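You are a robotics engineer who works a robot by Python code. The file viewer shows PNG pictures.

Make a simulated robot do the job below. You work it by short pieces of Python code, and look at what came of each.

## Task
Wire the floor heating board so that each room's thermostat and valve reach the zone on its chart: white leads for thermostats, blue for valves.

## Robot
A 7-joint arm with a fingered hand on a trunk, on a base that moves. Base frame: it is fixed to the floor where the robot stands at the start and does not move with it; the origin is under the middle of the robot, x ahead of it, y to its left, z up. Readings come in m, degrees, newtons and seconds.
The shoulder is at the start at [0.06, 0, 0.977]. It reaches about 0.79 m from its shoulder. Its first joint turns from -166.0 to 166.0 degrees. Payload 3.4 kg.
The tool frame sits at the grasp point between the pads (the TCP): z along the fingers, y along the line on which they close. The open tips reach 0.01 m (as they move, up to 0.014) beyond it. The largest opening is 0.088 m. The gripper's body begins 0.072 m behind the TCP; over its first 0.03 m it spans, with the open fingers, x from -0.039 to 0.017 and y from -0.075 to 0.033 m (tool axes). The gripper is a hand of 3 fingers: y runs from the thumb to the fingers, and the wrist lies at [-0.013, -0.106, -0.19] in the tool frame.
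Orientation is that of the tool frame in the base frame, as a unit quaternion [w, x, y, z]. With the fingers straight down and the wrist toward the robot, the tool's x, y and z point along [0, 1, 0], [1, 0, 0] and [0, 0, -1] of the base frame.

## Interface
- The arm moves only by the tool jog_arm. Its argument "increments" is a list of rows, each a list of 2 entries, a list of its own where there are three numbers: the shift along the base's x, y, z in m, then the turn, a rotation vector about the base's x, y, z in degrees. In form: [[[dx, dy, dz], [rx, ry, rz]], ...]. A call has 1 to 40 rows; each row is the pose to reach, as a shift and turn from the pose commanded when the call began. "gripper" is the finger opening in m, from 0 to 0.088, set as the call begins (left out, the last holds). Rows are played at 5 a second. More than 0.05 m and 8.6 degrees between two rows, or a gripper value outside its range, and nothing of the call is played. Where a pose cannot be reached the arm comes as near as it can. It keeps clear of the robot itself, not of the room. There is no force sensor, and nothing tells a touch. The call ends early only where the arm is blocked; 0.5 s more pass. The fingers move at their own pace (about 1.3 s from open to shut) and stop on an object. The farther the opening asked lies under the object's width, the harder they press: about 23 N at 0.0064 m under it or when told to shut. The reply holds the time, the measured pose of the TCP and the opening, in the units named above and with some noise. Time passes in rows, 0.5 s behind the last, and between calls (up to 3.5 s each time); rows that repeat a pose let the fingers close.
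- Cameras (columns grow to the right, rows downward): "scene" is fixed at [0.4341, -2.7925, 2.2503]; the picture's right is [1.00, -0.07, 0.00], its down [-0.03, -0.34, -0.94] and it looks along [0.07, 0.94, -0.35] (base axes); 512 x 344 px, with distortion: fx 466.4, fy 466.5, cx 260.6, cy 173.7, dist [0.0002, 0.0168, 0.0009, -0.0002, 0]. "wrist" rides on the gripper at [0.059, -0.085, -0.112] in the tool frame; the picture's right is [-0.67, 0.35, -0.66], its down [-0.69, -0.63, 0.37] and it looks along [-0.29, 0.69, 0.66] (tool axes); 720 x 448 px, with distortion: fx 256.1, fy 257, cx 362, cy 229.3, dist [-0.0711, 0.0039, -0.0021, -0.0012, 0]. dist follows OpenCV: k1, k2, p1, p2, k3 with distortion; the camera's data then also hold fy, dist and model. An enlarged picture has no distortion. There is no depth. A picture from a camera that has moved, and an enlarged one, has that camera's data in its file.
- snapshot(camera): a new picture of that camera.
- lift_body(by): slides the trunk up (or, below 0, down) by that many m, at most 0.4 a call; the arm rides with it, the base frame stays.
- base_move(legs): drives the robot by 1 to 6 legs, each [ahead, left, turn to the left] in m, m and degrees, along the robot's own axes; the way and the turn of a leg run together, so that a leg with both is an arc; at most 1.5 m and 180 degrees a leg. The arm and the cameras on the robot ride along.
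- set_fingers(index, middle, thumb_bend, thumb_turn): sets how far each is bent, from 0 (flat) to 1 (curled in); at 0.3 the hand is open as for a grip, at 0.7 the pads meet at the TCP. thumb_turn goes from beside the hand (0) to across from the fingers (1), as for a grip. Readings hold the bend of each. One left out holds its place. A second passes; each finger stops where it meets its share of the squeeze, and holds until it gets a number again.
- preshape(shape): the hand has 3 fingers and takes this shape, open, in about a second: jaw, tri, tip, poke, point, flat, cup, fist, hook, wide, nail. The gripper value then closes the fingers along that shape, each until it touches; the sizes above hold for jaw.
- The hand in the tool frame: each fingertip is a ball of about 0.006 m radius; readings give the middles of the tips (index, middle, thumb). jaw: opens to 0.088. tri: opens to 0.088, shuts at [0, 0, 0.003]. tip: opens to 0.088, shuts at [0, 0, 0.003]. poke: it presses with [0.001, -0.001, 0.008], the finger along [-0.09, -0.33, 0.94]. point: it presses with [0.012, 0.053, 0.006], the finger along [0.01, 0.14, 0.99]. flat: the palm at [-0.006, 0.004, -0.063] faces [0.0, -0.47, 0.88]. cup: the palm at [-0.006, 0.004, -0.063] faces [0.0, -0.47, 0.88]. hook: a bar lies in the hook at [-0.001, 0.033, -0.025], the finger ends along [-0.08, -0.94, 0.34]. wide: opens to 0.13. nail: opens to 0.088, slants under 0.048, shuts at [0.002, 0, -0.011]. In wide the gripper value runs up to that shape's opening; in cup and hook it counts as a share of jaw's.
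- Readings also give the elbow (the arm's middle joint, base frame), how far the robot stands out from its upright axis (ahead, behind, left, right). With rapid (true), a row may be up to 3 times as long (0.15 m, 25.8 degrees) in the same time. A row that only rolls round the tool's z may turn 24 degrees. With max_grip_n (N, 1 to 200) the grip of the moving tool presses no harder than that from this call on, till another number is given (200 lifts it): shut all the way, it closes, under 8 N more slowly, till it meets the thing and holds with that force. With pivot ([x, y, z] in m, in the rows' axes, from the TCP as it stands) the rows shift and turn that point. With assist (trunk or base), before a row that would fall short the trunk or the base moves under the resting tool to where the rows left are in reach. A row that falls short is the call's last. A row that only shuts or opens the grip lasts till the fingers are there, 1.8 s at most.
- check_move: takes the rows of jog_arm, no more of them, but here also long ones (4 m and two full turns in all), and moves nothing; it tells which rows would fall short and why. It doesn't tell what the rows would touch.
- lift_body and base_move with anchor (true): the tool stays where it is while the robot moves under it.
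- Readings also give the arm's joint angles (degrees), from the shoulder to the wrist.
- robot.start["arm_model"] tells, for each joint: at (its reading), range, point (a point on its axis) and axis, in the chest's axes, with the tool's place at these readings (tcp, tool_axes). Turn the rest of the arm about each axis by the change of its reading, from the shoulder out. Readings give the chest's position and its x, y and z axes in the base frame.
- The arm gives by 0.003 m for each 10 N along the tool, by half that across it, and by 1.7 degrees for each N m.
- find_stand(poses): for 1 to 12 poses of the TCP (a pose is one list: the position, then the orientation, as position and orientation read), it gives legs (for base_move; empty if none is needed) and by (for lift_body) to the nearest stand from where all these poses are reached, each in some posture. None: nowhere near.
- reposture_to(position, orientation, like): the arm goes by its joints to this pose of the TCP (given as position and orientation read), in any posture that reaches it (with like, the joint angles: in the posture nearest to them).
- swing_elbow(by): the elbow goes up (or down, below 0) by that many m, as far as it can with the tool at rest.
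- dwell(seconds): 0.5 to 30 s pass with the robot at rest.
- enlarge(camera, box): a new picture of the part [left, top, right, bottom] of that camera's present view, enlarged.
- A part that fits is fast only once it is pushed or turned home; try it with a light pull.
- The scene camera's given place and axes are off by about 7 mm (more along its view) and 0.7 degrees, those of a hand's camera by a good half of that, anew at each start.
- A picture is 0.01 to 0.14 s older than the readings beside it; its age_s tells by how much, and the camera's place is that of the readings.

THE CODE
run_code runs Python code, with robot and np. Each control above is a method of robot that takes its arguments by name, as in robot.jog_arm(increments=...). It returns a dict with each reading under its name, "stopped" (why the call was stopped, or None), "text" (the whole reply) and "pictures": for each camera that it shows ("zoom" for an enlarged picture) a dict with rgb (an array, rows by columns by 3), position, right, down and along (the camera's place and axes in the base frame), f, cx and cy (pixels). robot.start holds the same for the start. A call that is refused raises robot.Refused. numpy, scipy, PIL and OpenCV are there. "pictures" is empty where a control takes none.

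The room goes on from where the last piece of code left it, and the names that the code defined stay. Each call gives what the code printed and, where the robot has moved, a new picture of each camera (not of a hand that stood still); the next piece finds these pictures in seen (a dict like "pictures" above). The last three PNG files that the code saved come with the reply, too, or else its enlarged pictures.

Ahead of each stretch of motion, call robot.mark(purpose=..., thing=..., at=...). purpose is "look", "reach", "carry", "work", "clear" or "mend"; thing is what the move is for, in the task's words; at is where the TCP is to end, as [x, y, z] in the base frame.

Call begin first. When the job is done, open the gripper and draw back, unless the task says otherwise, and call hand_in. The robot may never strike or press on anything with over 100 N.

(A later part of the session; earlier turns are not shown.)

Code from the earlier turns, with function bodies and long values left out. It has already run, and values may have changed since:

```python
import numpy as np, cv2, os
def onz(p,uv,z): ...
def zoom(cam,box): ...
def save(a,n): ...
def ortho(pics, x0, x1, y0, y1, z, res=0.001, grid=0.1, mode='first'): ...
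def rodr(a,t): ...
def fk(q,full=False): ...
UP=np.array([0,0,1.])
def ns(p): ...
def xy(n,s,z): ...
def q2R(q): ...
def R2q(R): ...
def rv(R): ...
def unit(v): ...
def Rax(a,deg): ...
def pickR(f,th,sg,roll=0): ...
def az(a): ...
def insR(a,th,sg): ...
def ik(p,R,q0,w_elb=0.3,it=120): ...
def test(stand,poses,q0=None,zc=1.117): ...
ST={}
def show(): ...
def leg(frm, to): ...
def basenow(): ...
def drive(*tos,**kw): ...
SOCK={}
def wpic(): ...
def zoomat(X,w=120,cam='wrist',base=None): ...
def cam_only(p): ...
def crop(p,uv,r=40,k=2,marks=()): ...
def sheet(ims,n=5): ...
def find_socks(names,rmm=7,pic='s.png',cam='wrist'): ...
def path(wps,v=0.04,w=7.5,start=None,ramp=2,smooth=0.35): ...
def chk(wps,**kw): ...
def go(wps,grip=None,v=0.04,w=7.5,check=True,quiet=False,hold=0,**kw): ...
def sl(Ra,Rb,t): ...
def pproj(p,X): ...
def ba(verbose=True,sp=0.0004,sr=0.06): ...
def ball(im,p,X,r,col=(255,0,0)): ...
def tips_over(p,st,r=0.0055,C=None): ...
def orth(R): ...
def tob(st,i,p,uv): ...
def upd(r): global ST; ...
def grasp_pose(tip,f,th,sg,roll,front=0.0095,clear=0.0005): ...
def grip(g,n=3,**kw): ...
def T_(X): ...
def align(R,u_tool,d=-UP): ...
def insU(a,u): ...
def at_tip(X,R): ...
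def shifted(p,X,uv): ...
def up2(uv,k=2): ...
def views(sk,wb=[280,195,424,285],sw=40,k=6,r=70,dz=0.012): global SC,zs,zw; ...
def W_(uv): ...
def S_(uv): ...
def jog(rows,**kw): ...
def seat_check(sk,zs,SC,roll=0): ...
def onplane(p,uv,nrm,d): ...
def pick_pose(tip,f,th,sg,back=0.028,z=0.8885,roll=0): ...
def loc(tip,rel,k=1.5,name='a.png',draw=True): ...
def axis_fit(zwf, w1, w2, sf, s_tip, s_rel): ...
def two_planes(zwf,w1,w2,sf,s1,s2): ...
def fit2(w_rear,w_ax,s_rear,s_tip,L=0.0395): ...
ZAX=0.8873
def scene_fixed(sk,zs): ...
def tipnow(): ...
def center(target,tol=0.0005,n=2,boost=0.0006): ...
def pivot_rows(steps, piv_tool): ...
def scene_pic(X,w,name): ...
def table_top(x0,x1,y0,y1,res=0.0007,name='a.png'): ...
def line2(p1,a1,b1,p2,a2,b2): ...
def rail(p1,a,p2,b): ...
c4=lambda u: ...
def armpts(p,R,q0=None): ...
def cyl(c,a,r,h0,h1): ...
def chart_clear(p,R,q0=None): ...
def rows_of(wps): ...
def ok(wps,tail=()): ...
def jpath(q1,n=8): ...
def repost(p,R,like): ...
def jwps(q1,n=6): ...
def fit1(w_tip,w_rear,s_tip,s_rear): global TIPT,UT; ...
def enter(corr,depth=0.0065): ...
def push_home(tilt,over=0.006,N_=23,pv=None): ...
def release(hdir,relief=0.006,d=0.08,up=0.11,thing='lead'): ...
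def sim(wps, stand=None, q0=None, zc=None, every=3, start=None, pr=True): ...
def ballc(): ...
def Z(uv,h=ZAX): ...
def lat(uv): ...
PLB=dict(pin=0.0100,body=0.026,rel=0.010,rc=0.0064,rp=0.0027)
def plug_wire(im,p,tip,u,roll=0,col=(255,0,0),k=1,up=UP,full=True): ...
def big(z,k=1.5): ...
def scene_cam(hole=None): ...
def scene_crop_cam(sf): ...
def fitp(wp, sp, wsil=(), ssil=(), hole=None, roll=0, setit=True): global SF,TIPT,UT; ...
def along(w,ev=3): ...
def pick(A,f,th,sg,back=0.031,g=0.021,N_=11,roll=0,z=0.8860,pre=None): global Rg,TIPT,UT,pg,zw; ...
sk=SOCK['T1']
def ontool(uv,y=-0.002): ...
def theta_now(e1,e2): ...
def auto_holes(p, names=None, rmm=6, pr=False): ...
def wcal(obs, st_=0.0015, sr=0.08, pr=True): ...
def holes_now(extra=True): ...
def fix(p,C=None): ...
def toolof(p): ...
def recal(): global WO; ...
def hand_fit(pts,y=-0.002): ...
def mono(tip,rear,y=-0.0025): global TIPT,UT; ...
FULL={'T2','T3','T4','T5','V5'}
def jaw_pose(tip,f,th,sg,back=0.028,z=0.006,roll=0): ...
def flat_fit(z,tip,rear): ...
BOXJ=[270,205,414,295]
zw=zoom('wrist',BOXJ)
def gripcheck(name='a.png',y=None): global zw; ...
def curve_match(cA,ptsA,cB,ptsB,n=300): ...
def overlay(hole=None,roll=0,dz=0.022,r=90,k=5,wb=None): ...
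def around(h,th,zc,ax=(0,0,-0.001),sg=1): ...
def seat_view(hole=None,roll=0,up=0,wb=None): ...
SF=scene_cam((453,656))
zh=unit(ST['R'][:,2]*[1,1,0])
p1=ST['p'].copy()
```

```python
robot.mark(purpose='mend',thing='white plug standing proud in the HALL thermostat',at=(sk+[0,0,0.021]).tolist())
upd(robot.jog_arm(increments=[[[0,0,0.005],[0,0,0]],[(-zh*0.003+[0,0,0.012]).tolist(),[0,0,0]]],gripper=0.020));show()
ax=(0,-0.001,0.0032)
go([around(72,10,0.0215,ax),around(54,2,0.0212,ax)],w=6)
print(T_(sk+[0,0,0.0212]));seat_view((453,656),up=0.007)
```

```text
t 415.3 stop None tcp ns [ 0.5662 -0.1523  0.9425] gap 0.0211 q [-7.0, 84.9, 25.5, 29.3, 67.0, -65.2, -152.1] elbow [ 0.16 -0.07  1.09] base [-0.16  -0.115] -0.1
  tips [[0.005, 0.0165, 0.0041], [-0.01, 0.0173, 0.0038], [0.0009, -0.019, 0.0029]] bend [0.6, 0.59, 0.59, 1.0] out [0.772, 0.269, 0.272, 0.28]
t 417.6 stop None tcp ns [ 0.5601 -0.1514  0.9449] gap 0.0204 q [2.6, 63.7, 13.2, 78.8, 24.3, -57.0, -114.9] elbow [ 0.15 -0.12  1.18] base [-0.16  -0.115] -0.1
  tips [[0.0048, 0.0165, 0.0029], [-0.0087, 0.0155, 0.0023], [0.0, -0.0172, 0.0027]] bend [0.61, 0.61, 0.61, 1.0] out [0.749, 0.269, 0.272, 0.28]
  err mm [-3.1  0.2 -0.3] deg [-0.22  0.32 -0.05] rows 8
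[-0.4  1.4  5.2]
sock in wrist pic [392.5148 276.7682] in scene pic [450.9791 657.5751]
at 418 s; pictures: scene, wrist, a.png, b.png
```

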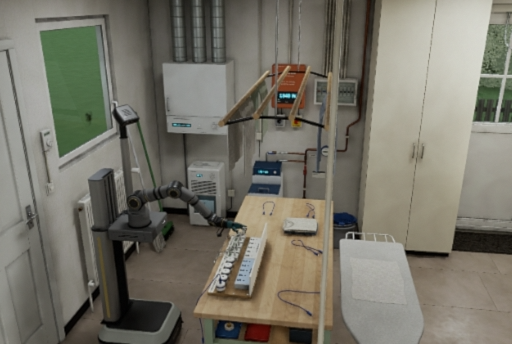

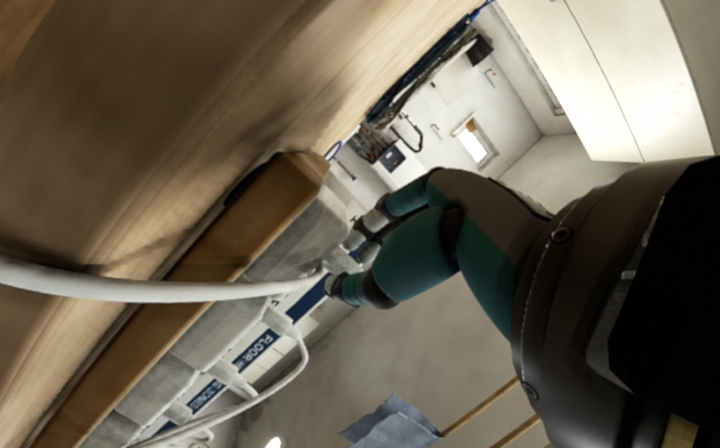

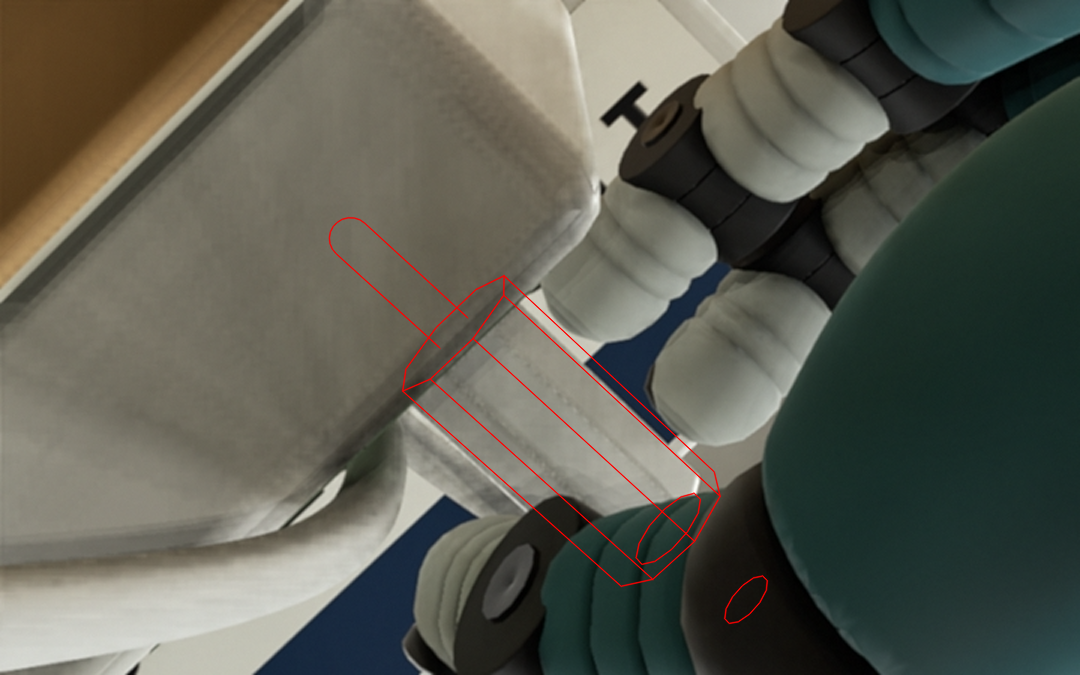

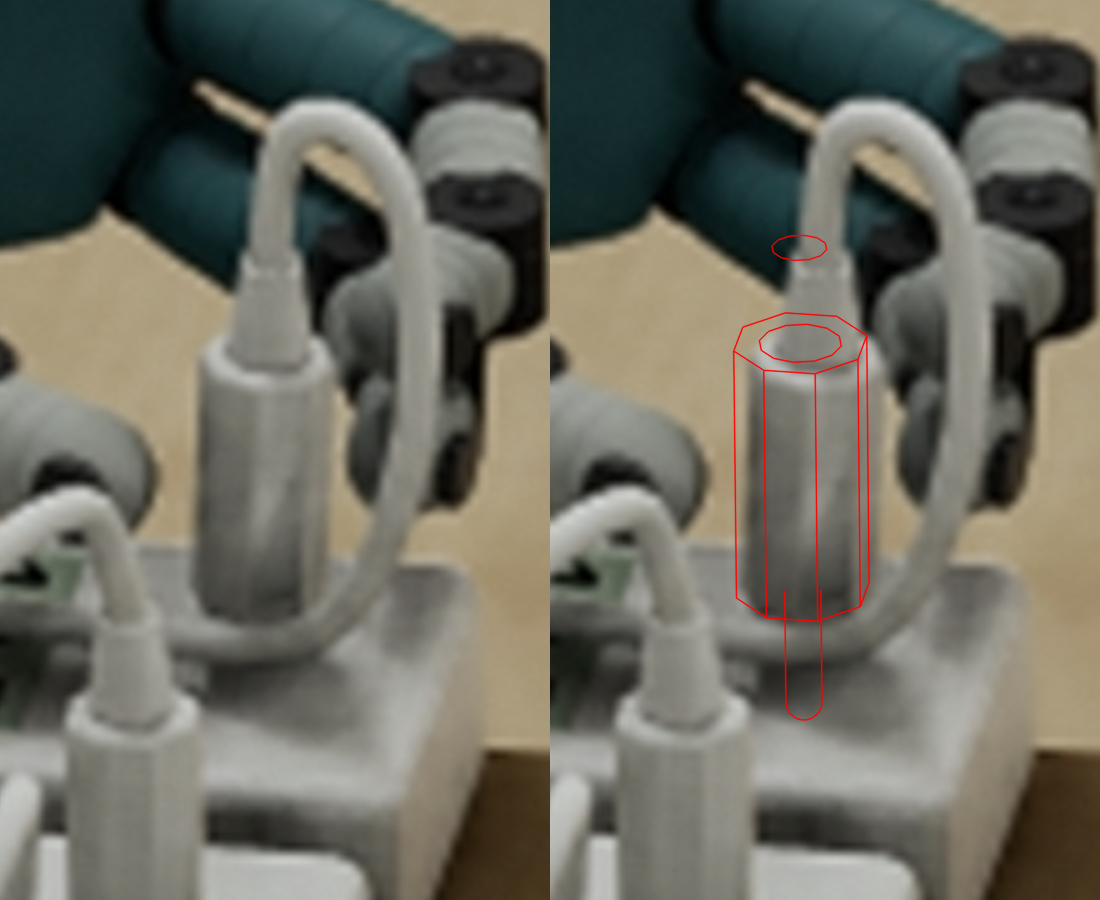

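```python
UT=ST['R'].T@-UP;TIPT=ST['R'].T@(sk-[0,0,0.007]-ST['p'])
T,u=fitp({},dict(rel=(474,262),rear=(469,354)),wsil=[[(535,292),(690,440)],[(411,410),(525,510)]],ssil=[[(534,385),(527,580)],[(399,385),(392,580)]],hole=(453,656))
print('axis at x=0',(TIPT-UT*TIPT[0]/UT[0])*1e3,'rear x',(TIPT-UT*0.0395)[0]*1e3)
```

```text
res [ 0.  -0.2 -0.6  0.2  0.   0.6 -0.6  3.1  0.6 -0.6  3.2 -0.4  0.4  0.4  0.2 -0.2  0.9]
u ns [-0.0484  0.0169 -0.9987] u tool [ 0.9997 -0.0227 -0.0084] th -0.5 tip tool [28.1  1.7  6.1] tip-sock [ 0.   0.1 -7.3] sd [0.29 0.28 0.43]
axis at x=0 [0.     2.3158 6.2957] rear x -11.409799079590528
at 418 s; pictures: a.png, b.png
```

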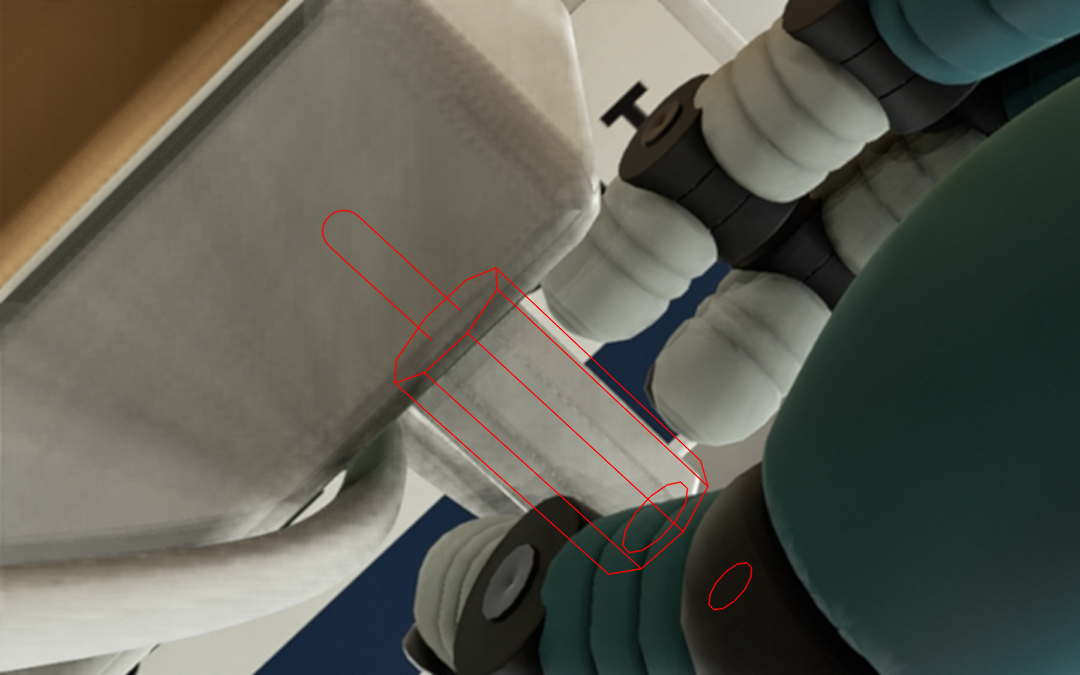

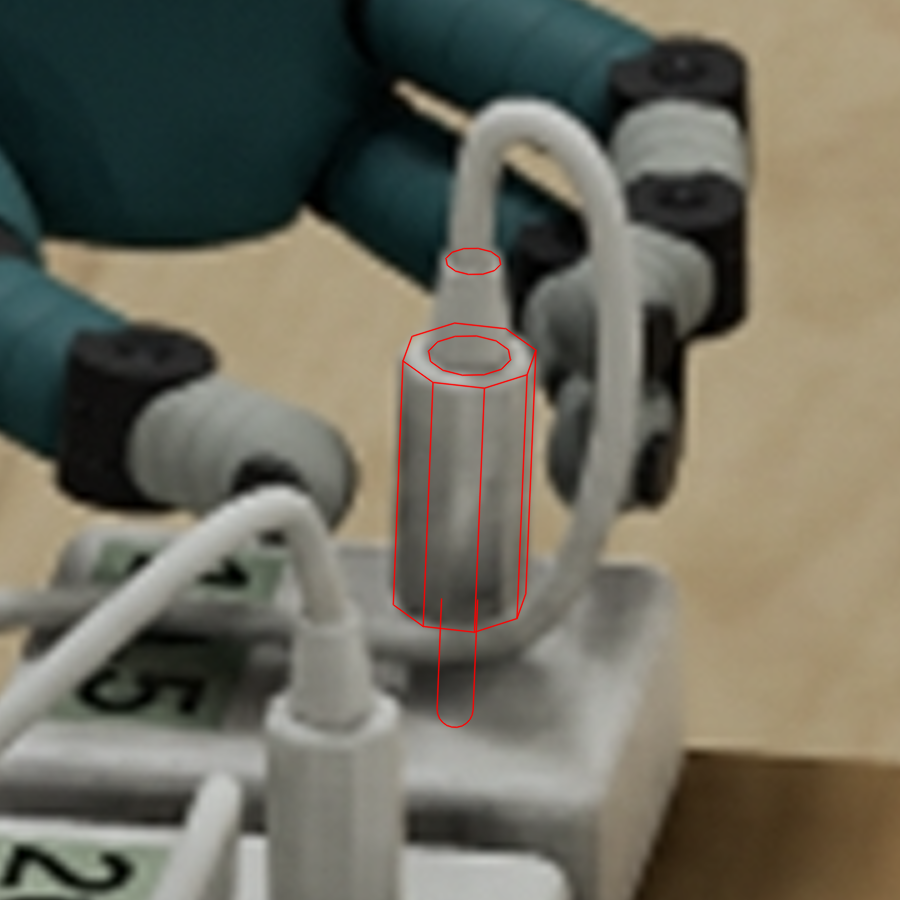

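```python
robot.mark(purpose='work',thing='white plug into the HALL thermostat',at=(sk+[0,0,0.015]).tolist())
d=ST['R']@np.array([0.0,0.0028,0.0016]);d[2]=0
jog([d*0.7,d,d],gripper=0.0,max_grip_n=12)
print(T_(sk+[0,0,0.0212]));seat_view((453,656),up=0.0065)
```

```text
t 418.7 stop None tcp ns [ 0.5656 -0.152   0.9466] gap 0.0074 q [2.4, 64.4, 13.2, 77.4, 24.6, -56.3, -115.4] elbow [ 0.15 -0.12  1.18] base [-0.16  -0.115] -0.1
  tips [[0.0056, 0.0079, 0.0043], [-0.0091, 0.0086, 0.0032], [-0.0001, -0.0129, 0.0033]] bend [0.68, 0.68, 0.65, 1.0] out [0.748, 0.269, 0.272, 0.28]
[ 1.4 -2.6  1.5]
sock in wrist pic [378.7327 280.3518] in scene pic [450.9791 657.5751]
at 419 s; pictures: scene, wrist, a.png, b.png
```

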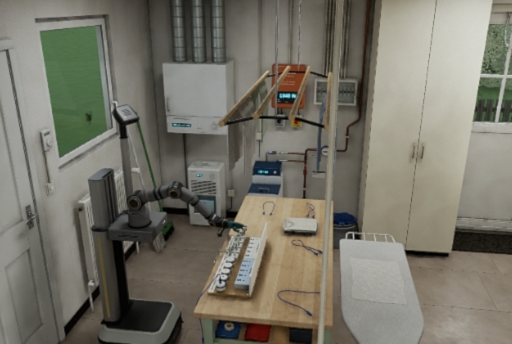

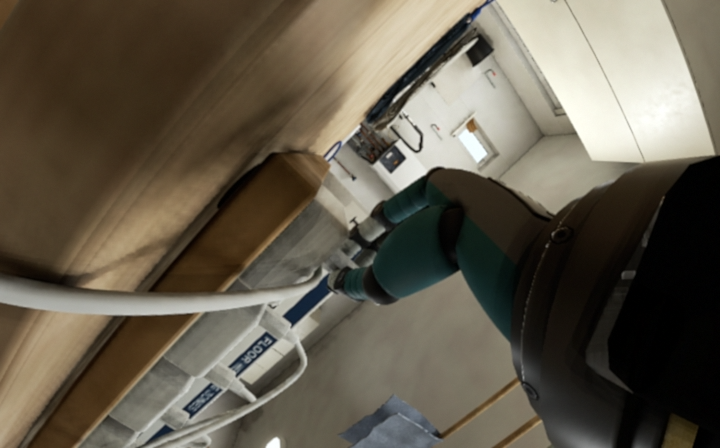

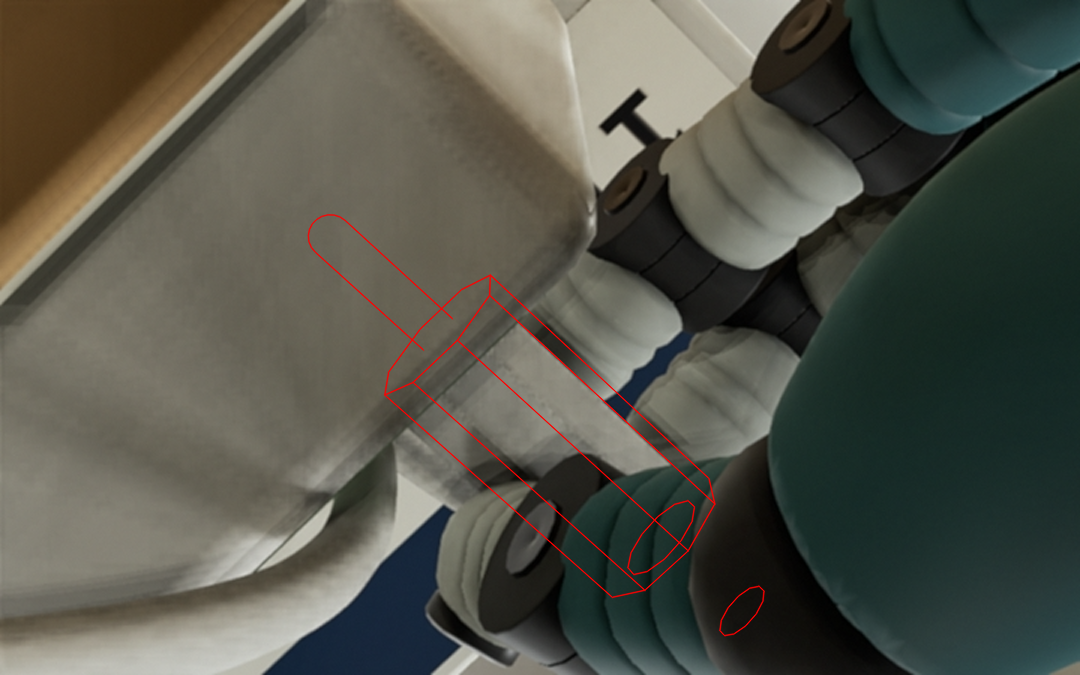

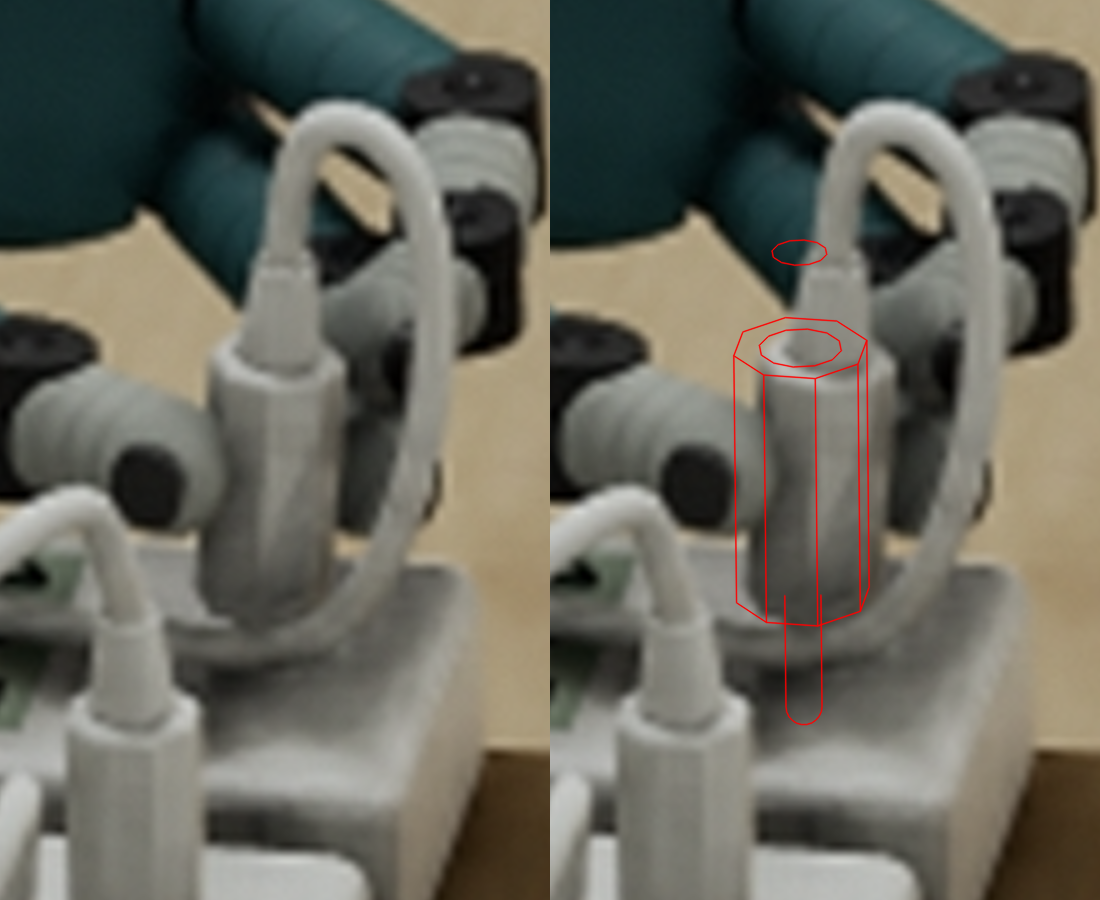

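```python
p1=ST['p'].copy();c=xy(-0.0020,0.0005,0)
jog([c+[0,0,-0.001],c+[0,0,-0.005],c+[0,0,-0.010],c+[0,0,-0.0135]],gripper=0.0,max_grip_n=20)
print((ns(ST['p']-p1)*1e3).round(1));seat_view((453,656))
```

```text
t 420.1 stop None tcp ns [ 0.5633 -0.1508  0.9365] gap 0.0045 q [2.1, 66.0, 12.8, 76.9, 23.9, -57.6, -114.4] elbow [ 0.15 -0.12  1.18] base [-0.16  -0.115] -0.1
  tips [[0.0014, 0.0071, 0.0028], [-0.0079, 0.0078, 0.0024], [-0.0015, -0.0118, 0.0016]] bend [0.69, 0.68, 0.65, 1.0] out [0.744, 0.269, 0.272, 0.28]
[ -2.3   1.2 -10.1]
sock in wrist pic [460.4096 362.6992] in scene pic [450.9791 657.5751]
at 420 s; pictures: scene, wrist, a.png, b.png
```

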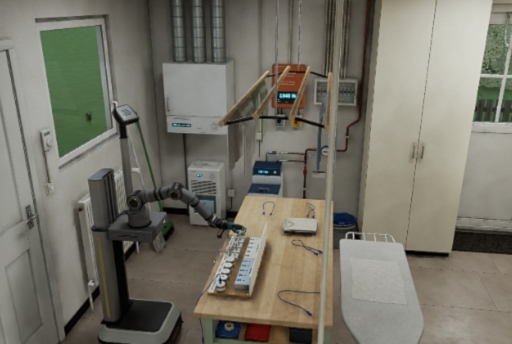

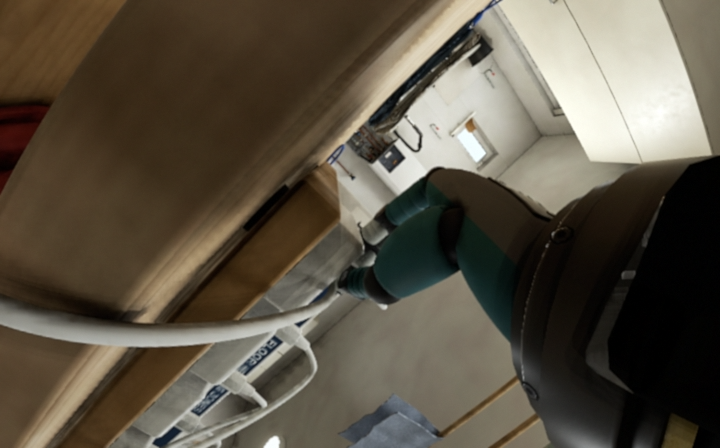

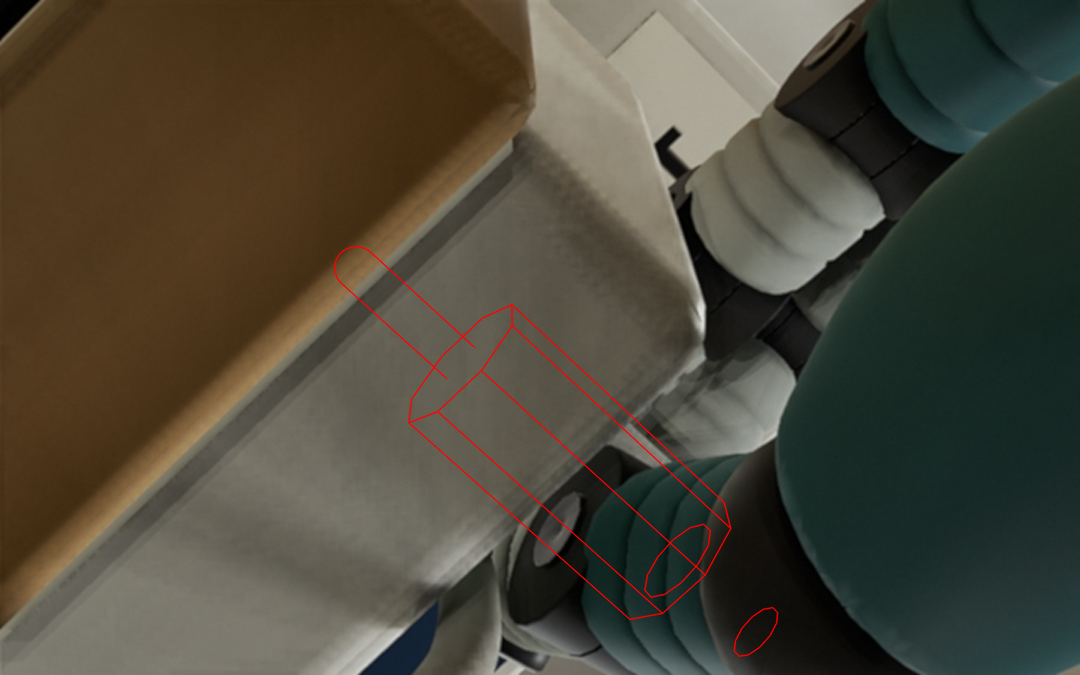

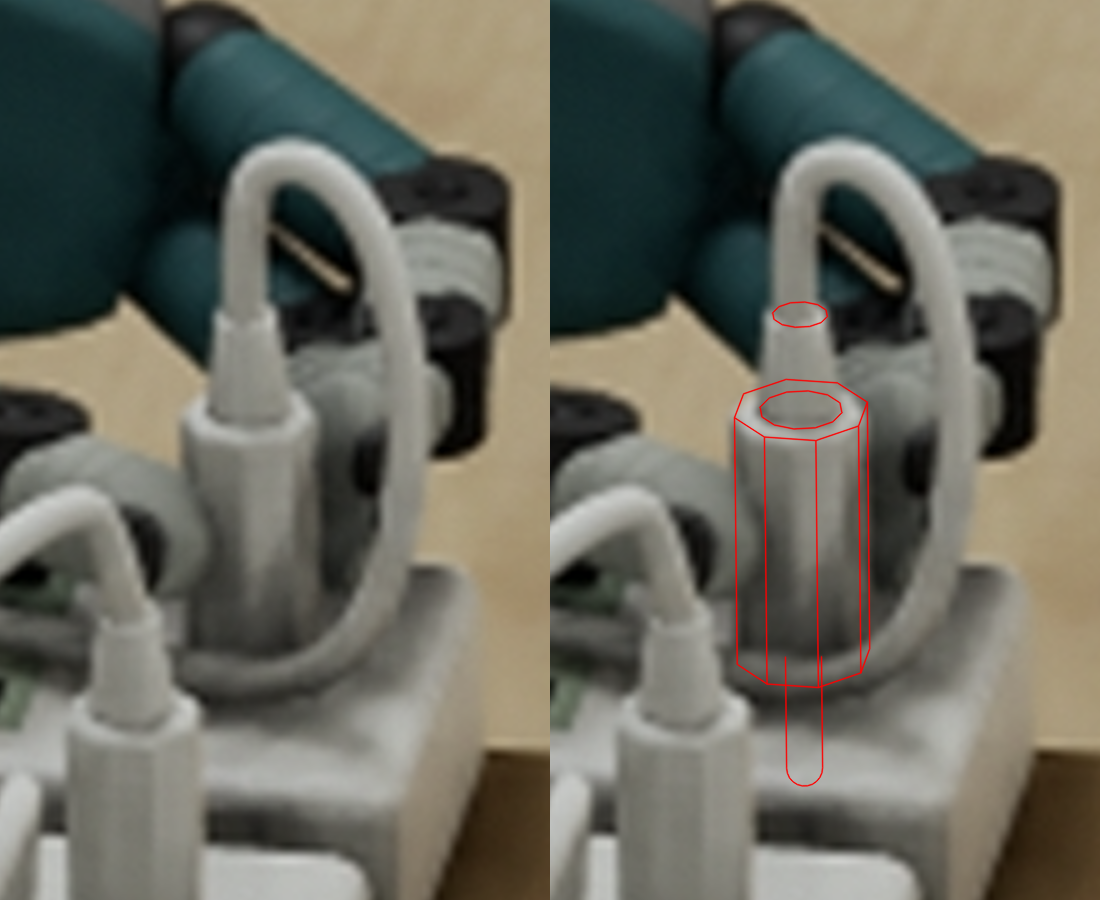

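```python
release(54,thing='white lead at the HALL thermostat',d=0.08,up=0.13);FULL.add('T1')
tl=table_top(0.5,1.1,-0.1,0.45,name='a.png')
seat_view((453,656))
tl=table_top(0.5,1.1,-0.1,0.45,name='a.png')
```

```text
t 422.9 stop None tcp ns [ 0.5145 -0.0836  1.0677] gap 0.0205 q [-1.5, 40.2, 18.8, 96.1, 39.4, -57.9, -125.9] elbow [ 0.09 -0.1   1.28] base [-0.16  -0.115] -0.1
  tips [[0.0048, 0.0173, 0.0047], [-0.0086, 0.0174, 0.0041], [0.0001, -0.0178, 0.0028]] bend [0.59, 0.6, 0.61, 1.0] out [0.702, 0.269, 0.272, 0.28]
  err mm [-1.8  2.5  1.2] deg [ 0.33 -0.02 -0.02] rows 7
sock in wrist pic [-1056.2806  -266.3803] in scene pic [450.9791 657.5751]
at 423 s; pictures: scene, wrist, b.png, a.png
```

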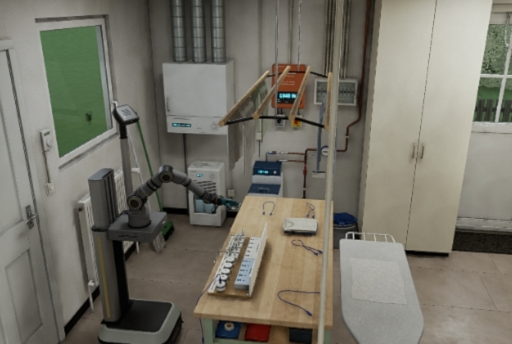

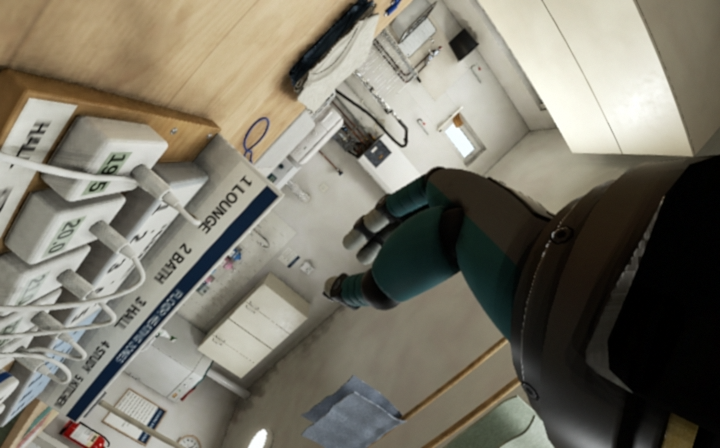

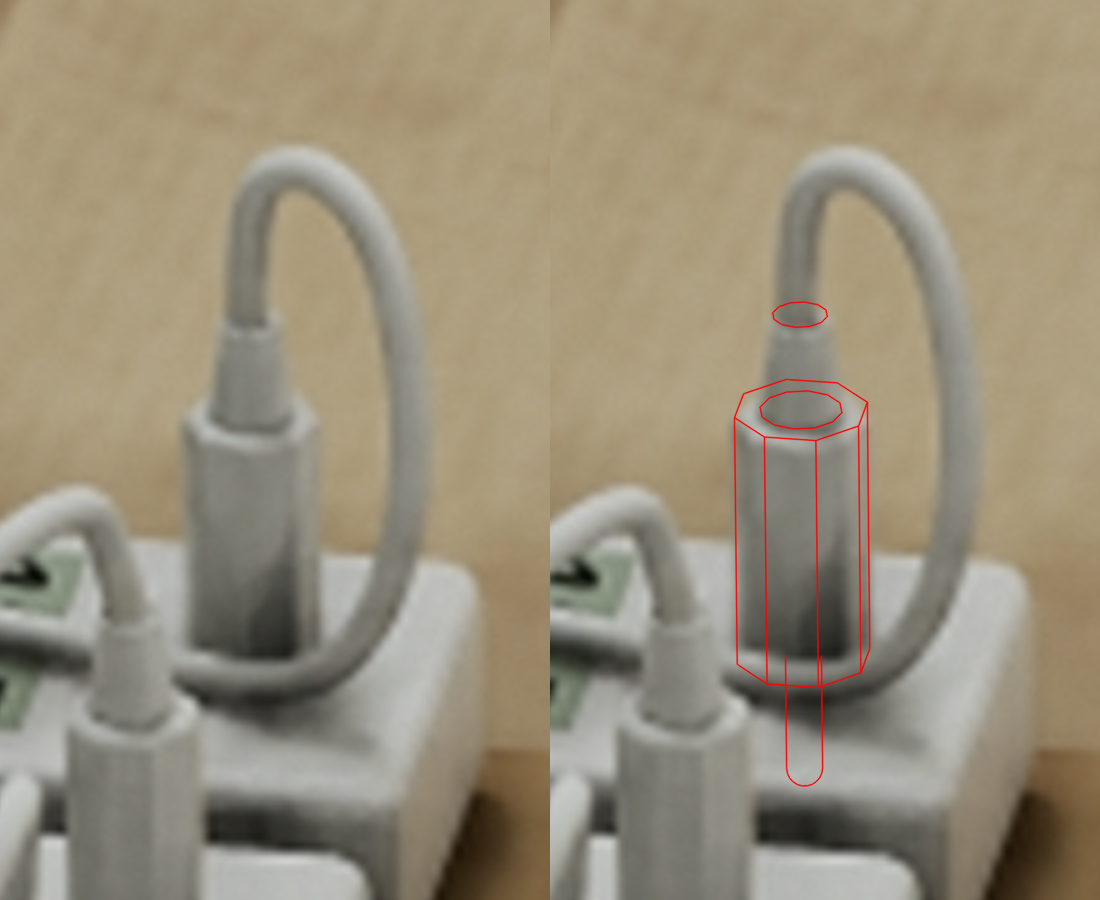

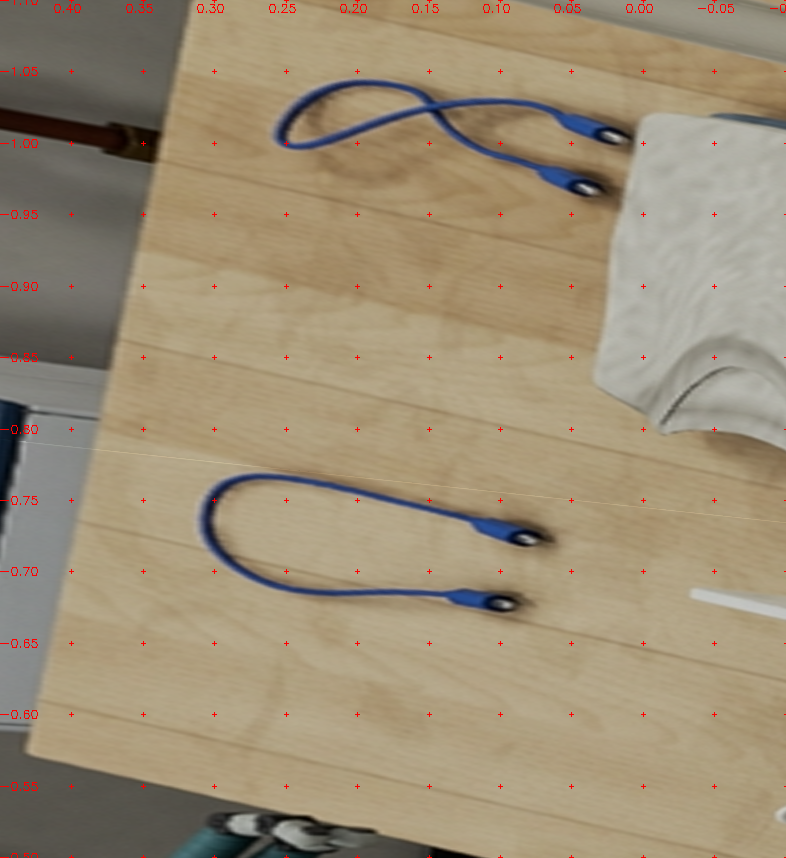

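```python
PL=PLB;WO=np.zeros(3)
A=np.array([0.677,0.088,ZAX]);f=unit([-0.1,-1,0])
pg,Rg=jaw_pose(A,f,0,-1,0.028,ZAX)
robot.mark(purpose='reach',thing='blue lead for the KITCHEN valve',at=pg.tolist())
drive((0.03,0.17,0))
w=[(pg+[0,0,0.10],sl(ST['R'],Rg,0.85)),(pg+[0,0,0.045],Rg)]
sim(w,every=4)
go(w,grip=0.021)
zw=zoomat(A-f*0.025,144);save(plug_wire(big(zw),fix(zw),A,f,0,k=1.5),'a.png')
```

```text
t 425.5 stop None tcp ns [0.7098 0.203  1.0676] gap 0.0205 q [-1.5, 40.1, 18.8, 96.0, 39.4, -57.9, -126.0] elbow [0.29 0.19 1.28] base [0.039 0.17 ] -0.1
  tips [[0.0048, 0.0173, 0.0047], [-0.0086, 0.0174, 0.0041], [0.0001, -0.0178, 0.0028]] bend [0.59, 0.6, 0.61, 1.0] out [0.703, 0.271, 0.276, 0.268]
0 [  -1.   39.   20.   96.   42.  -57. -126.] err 0.000 elb [0.29 0.19 1.28] wr [0.51 0.3  1.09]
4 [   1.   32.   28.   98.   68.  -50. -127.] err 0.000 elb [0.26 0.18 1.3 ] wr [0.5  0.32 1.15]
8 [   9.   30.   35.   97.   93.  -40. -128.] err 0.000 elb [0.26 0.17 1.31] wr [0.5  0.31 1.18]
12 [  20.   37.   40.   94.  113.  -29. -132.] err 0.000 elb [0.27 0.13 1.29] wr [0.53 0.25 1.15]
14 [  22.   42.   40.   94.  115.  -25. -131.] err 0.000 elb [0.29 0.12 1.27] wr [0.54 0.23 1.13]
t 429.0 stop None tcp ns [0.6396 0.2569 0.9377] gap 0.0189 q [22.3, 42.4, 40.2, 92.7, 116.5, -25.0, -132.5] elbow [0.29 0.12 1.27] base [0.039 0.17 ] -0.1
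  tips [[0.0043, 0.016, 0.0034], [-0.0094, 0.0165, 0.0039], [0.0006, -0.0169, 0.0035]] bend [0.6, 0.6, 0.61, 1.0] out [0.654, 0.272, 0.276, 0.268]
  err mm [-0.4  0.   2.4] deg [ 0.07 -0.11 -0.28] rows 15
at 429 s; pictures: scene, wrist, a.png
```

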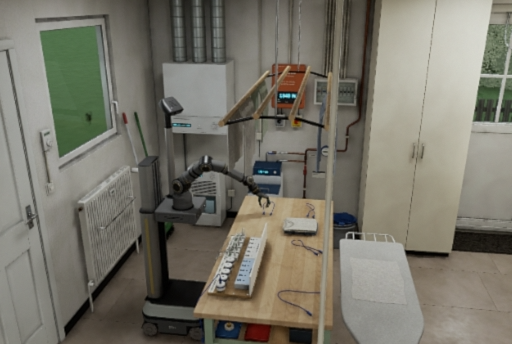

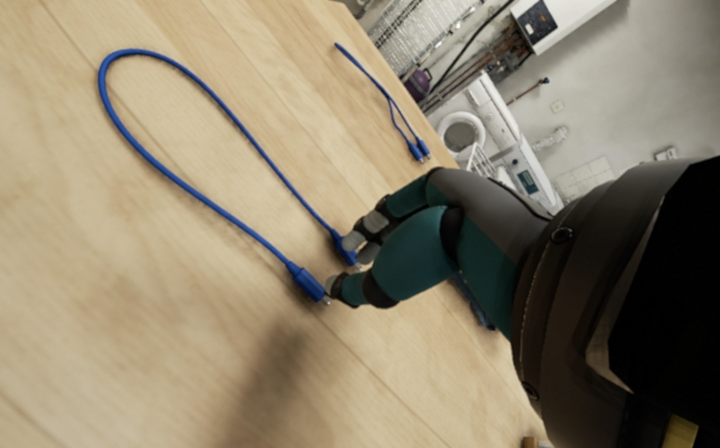

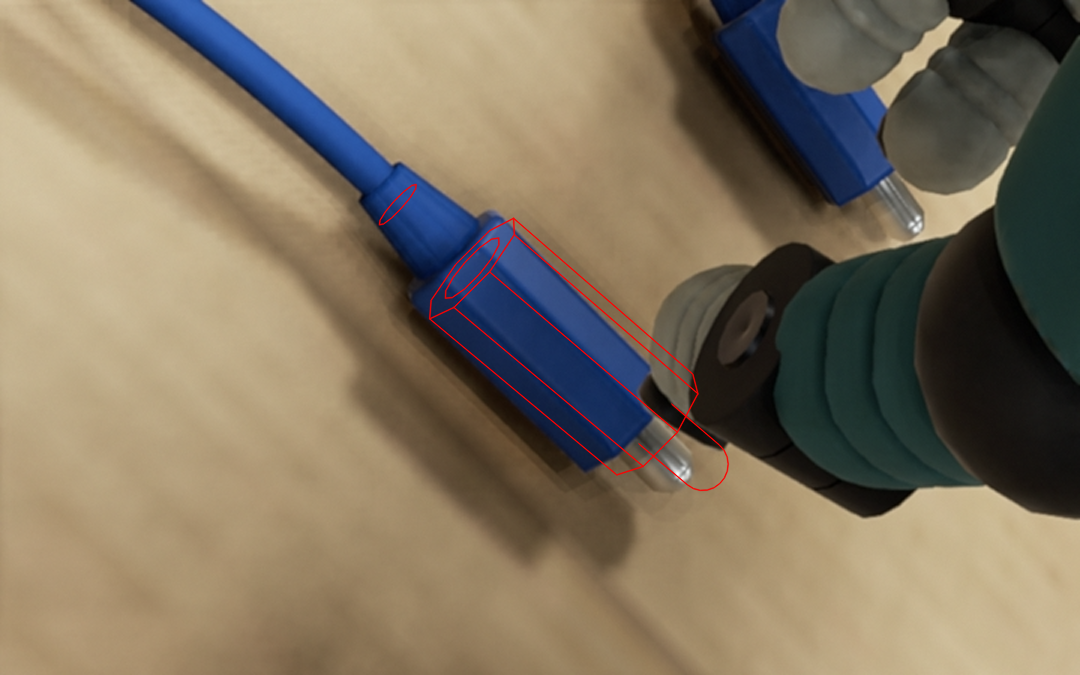

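```python
def locb(ball,rel,h=ZAX):
    z=fix(zw);bc=onz(z,W_(ball),h);B=onz(z,W_(rel),h);f=unit(bc-B);A=bc+f*PL['rp']
    print('tip',ns(A),'len',round(np.linalg.norm(A-B)*1e3,1),'f',ns(f));return A,f
def jpick(A,f,sg,back,th=0,N_=10,press=0.002,pre=None,g=0.021):
    global zw,UT,TIPT,pg,Rg
    pg,Rg=jaw_pose(A,f,th,sg,back,A[2]-0.0005)
    rows=path((pre or [])+[(pg+[0,0,0.03],Rg),(pg+[0,0,0.010],Rg)],v=0.04 if pre else 0.02);last=rows[-1]
    rows+=[[(np.array(last[0])+[0,0,-d]).tolist(),last[1]] for d in(0.006,0.010,0.010+press)]
    t=robot.check_move(increments=rows)['text'];assert t.startswith('every'),t
    upd(robot.jog_arm(increments=rows,gripper=g));show();print('err',(ns(ST['p']-pg)*1e3).round(1),'plug in tool',T_(A-f*back))
    zw=zoom('wrist',BOXJ);save(plug_wire(big(zw),fix(zw),A,f,0,k=1.5),'b.png')
    e=T_(A-f*back);assert abs(e[0])<2.6 and abs(e[1])<3.6 and e[2]<5.2 and not ST['stopped'],e
    grip(0.0,2,max_grip_n=N_)
    zw=zoom('wrist',BOXJ);save(big(zw),'a.png')
    UT=ST['R'].T@f;TIPT=np.array([0,-0.002,0.003])+UT*back;pg=ST['p'].copy();Rg=ST['R'].copy()
A,f=locb((668,466),(379,180))
jpick(A,f,-1,0.0275)
```

```text
tip [0.6398 0.2323 0.8873] len 45.3 f [ 0.0321 -0.9995  0.    ]
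t 431.0 stop None tcp ns [0.6395 0.2603 0.8896] gap 0.0201 q [13.4, 45.5, 29.6, 93.1, 105.6, -20.5, -114.8] elbow [0.3  0.14 1.26] base [0.039 0.17 ] -0.1
  tips [[0.0052, 0.0162, 0.0033], [-0.0094, 0.0165, 0.0039], [0.0006, -0.0169, 0.0035]] bend [0.61, 0.6, 0.61, 1.0] out [0.651, 0.272, 0.276, 0.268]
err [ 0.6  0.5 -0.2] plug in tool [-0.5 -0.6  2.3]
t 432.1 stop None tcp ns [0.6389 0.2607 0.8904] gap 0.0027 q [13.7, 45.5, 30.0, 93.1, 106.0, -20.8, -115.3] elbow [0.3  0.14 1.26] base [0.039 0.17 ] -0.1
  tips [[0.0053, 0.0075, 0.0043], [-0.0089, 0.0066, 0.0049], [-0.0001, -0.0151, 0.0039]] bend [0.66, 0.69, 0.68, 1.0] out [0.644, 0.272, 0.276, 0.268]
at 432 s; pictures: scene, wrist, b.png, a.png
```

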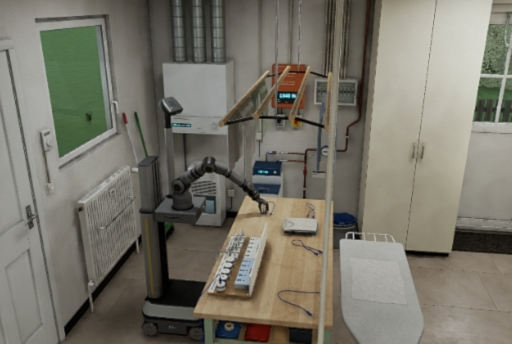

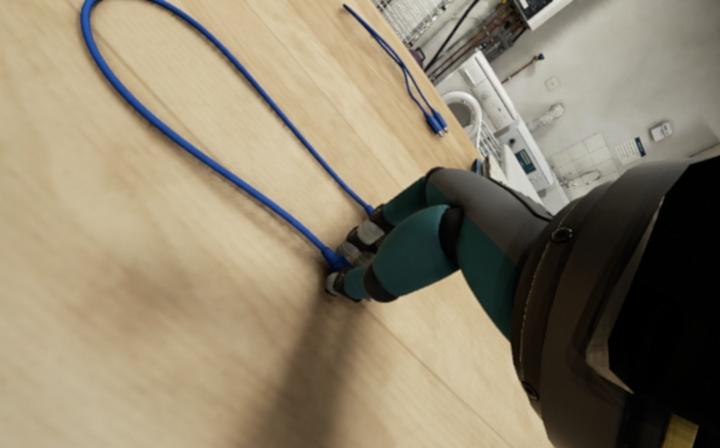

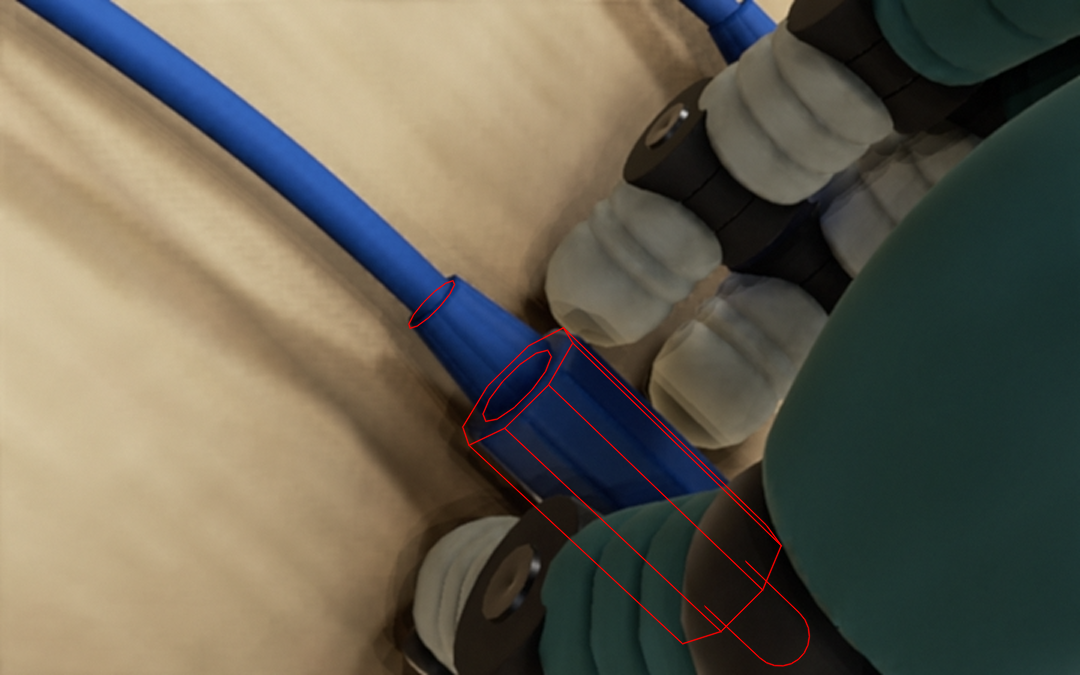

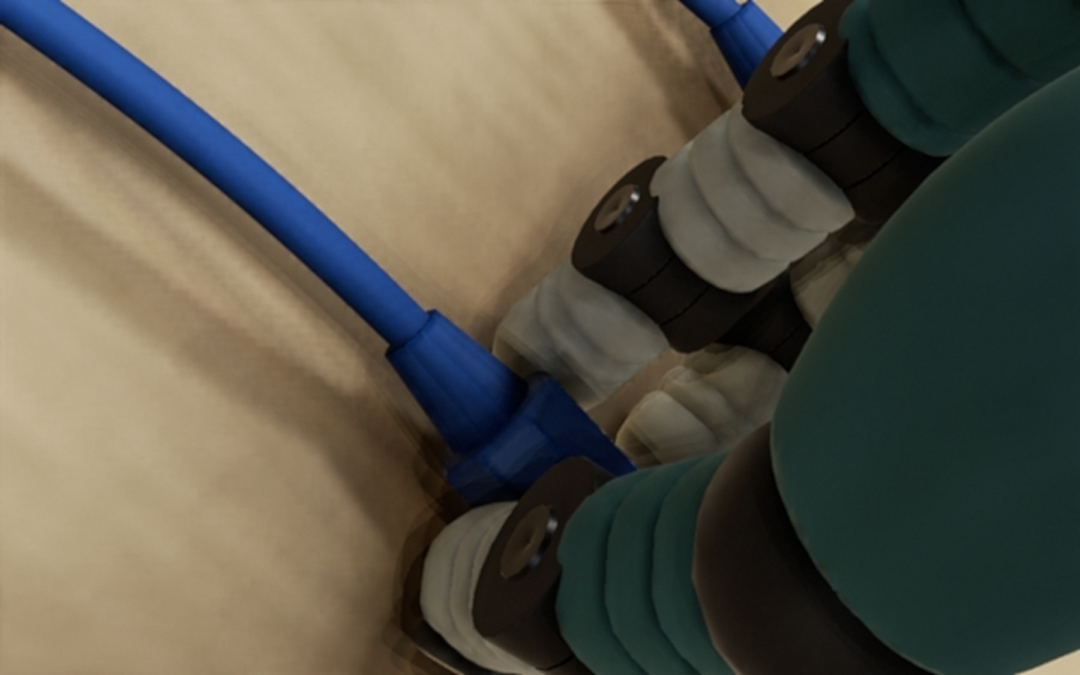

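```python
a,b=hand_fit([(409,331),(490,418)],-0.004);print(T_(a),T_(b))
sk=SOCK['V4']
Rl=align(insR(-22,0,-1),unit([-0.86,0.50,-0.10]))
w=[(pg+xy(0,0.01,0.035),sl(Rg,Rl,0.05)),(xy(0.66,0.39,1.02),sl(Rg,Rl,0.65)),(xy(0.66,0.42,1.14),Rl),(xy(0.63,0.36,1.28),Rl),(xy(0.575,0.25,1.38),Rl)]
sim(w,every=4);print(ok(w))
robot.mark(purpose='carry',thing='blue lead to the KITCHEN valve',at=(sk+[0,0,0.03]).tolist())
TIPT=np.array([0,-0.004,0.003])+UT*0.0275
go(w);gripcheck()
```

```text
[18.1 -4.   2.3] [ 7.9 -4.   3.4]
0 [  14.   44.   31.   94.  107.  -21. -114.] err 0.000 elb [0.3  0.14 1.27] wr [0.53 0.24 1.09]
4 [  0.  31.  15. 103.  90.  -7. -62.] err 0.000 elb [0.26 0.18 1.31] wr [0.5  0.26 1.12]
8 [ 14.  37.  39. 106.  47. -27.  -0.] err 0.000 elb [0.28 0.15 1.29] wr [0.48 0.3  1.11]
12 [ 13.  44.  49. 105.  43. -48.  27.] err 0.000 elb [0.3  0.15 1.27] wr [0.46 0.35 1.1 ]
16 [  7.  46.  56.  99.  50. -66.  44.] err 0.000 elb [0.3  0.17 1.27] wr [0.45 0.42 1.13]
20 [ 13.  35.  66.  94.  64. -69.  42.] err 0.000 elb [0.26 0.16 1.3 ] wr [0.43 0.42 1.24]
24 [ 71.  12. 109.  99.  91. -51.  25.] err 0.000 elb [0.14 0.14 1.36] wr [0.39 0.33 1.36]
27 [ 82.  30. 128. 102.  85. -61.  13.] err 0.000 elb [0.14 0.06 1.33] wr [0.36 0.27 1.4 ]
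(True, 'every row is in reach')
t 438.7 stop None tcp ns [0.5752 0.249  1.3762] gap 0.0046 q [78.7, 32.3, 125.8, 101.9, 83.1, -62.8, 12.3] elbow [0.15 0.06 1.33] base [0.039 0.17 ] -0.1
  tips [[0.005, 0.0078, 0.0028], [-0.0089, 0.0066, 0.0049], [-0.0015, -0.0117, 0.0026]] bend [0.68, 0.68, 0.67, 1.0] out [0.555, 0.272, 0.276, 0.268]
  err mm [ 0.2 -1.  -3.8] deg [0.06 0.27 0.17] rows 28
at 439 s; pictures: scene, wrist, a.png
```

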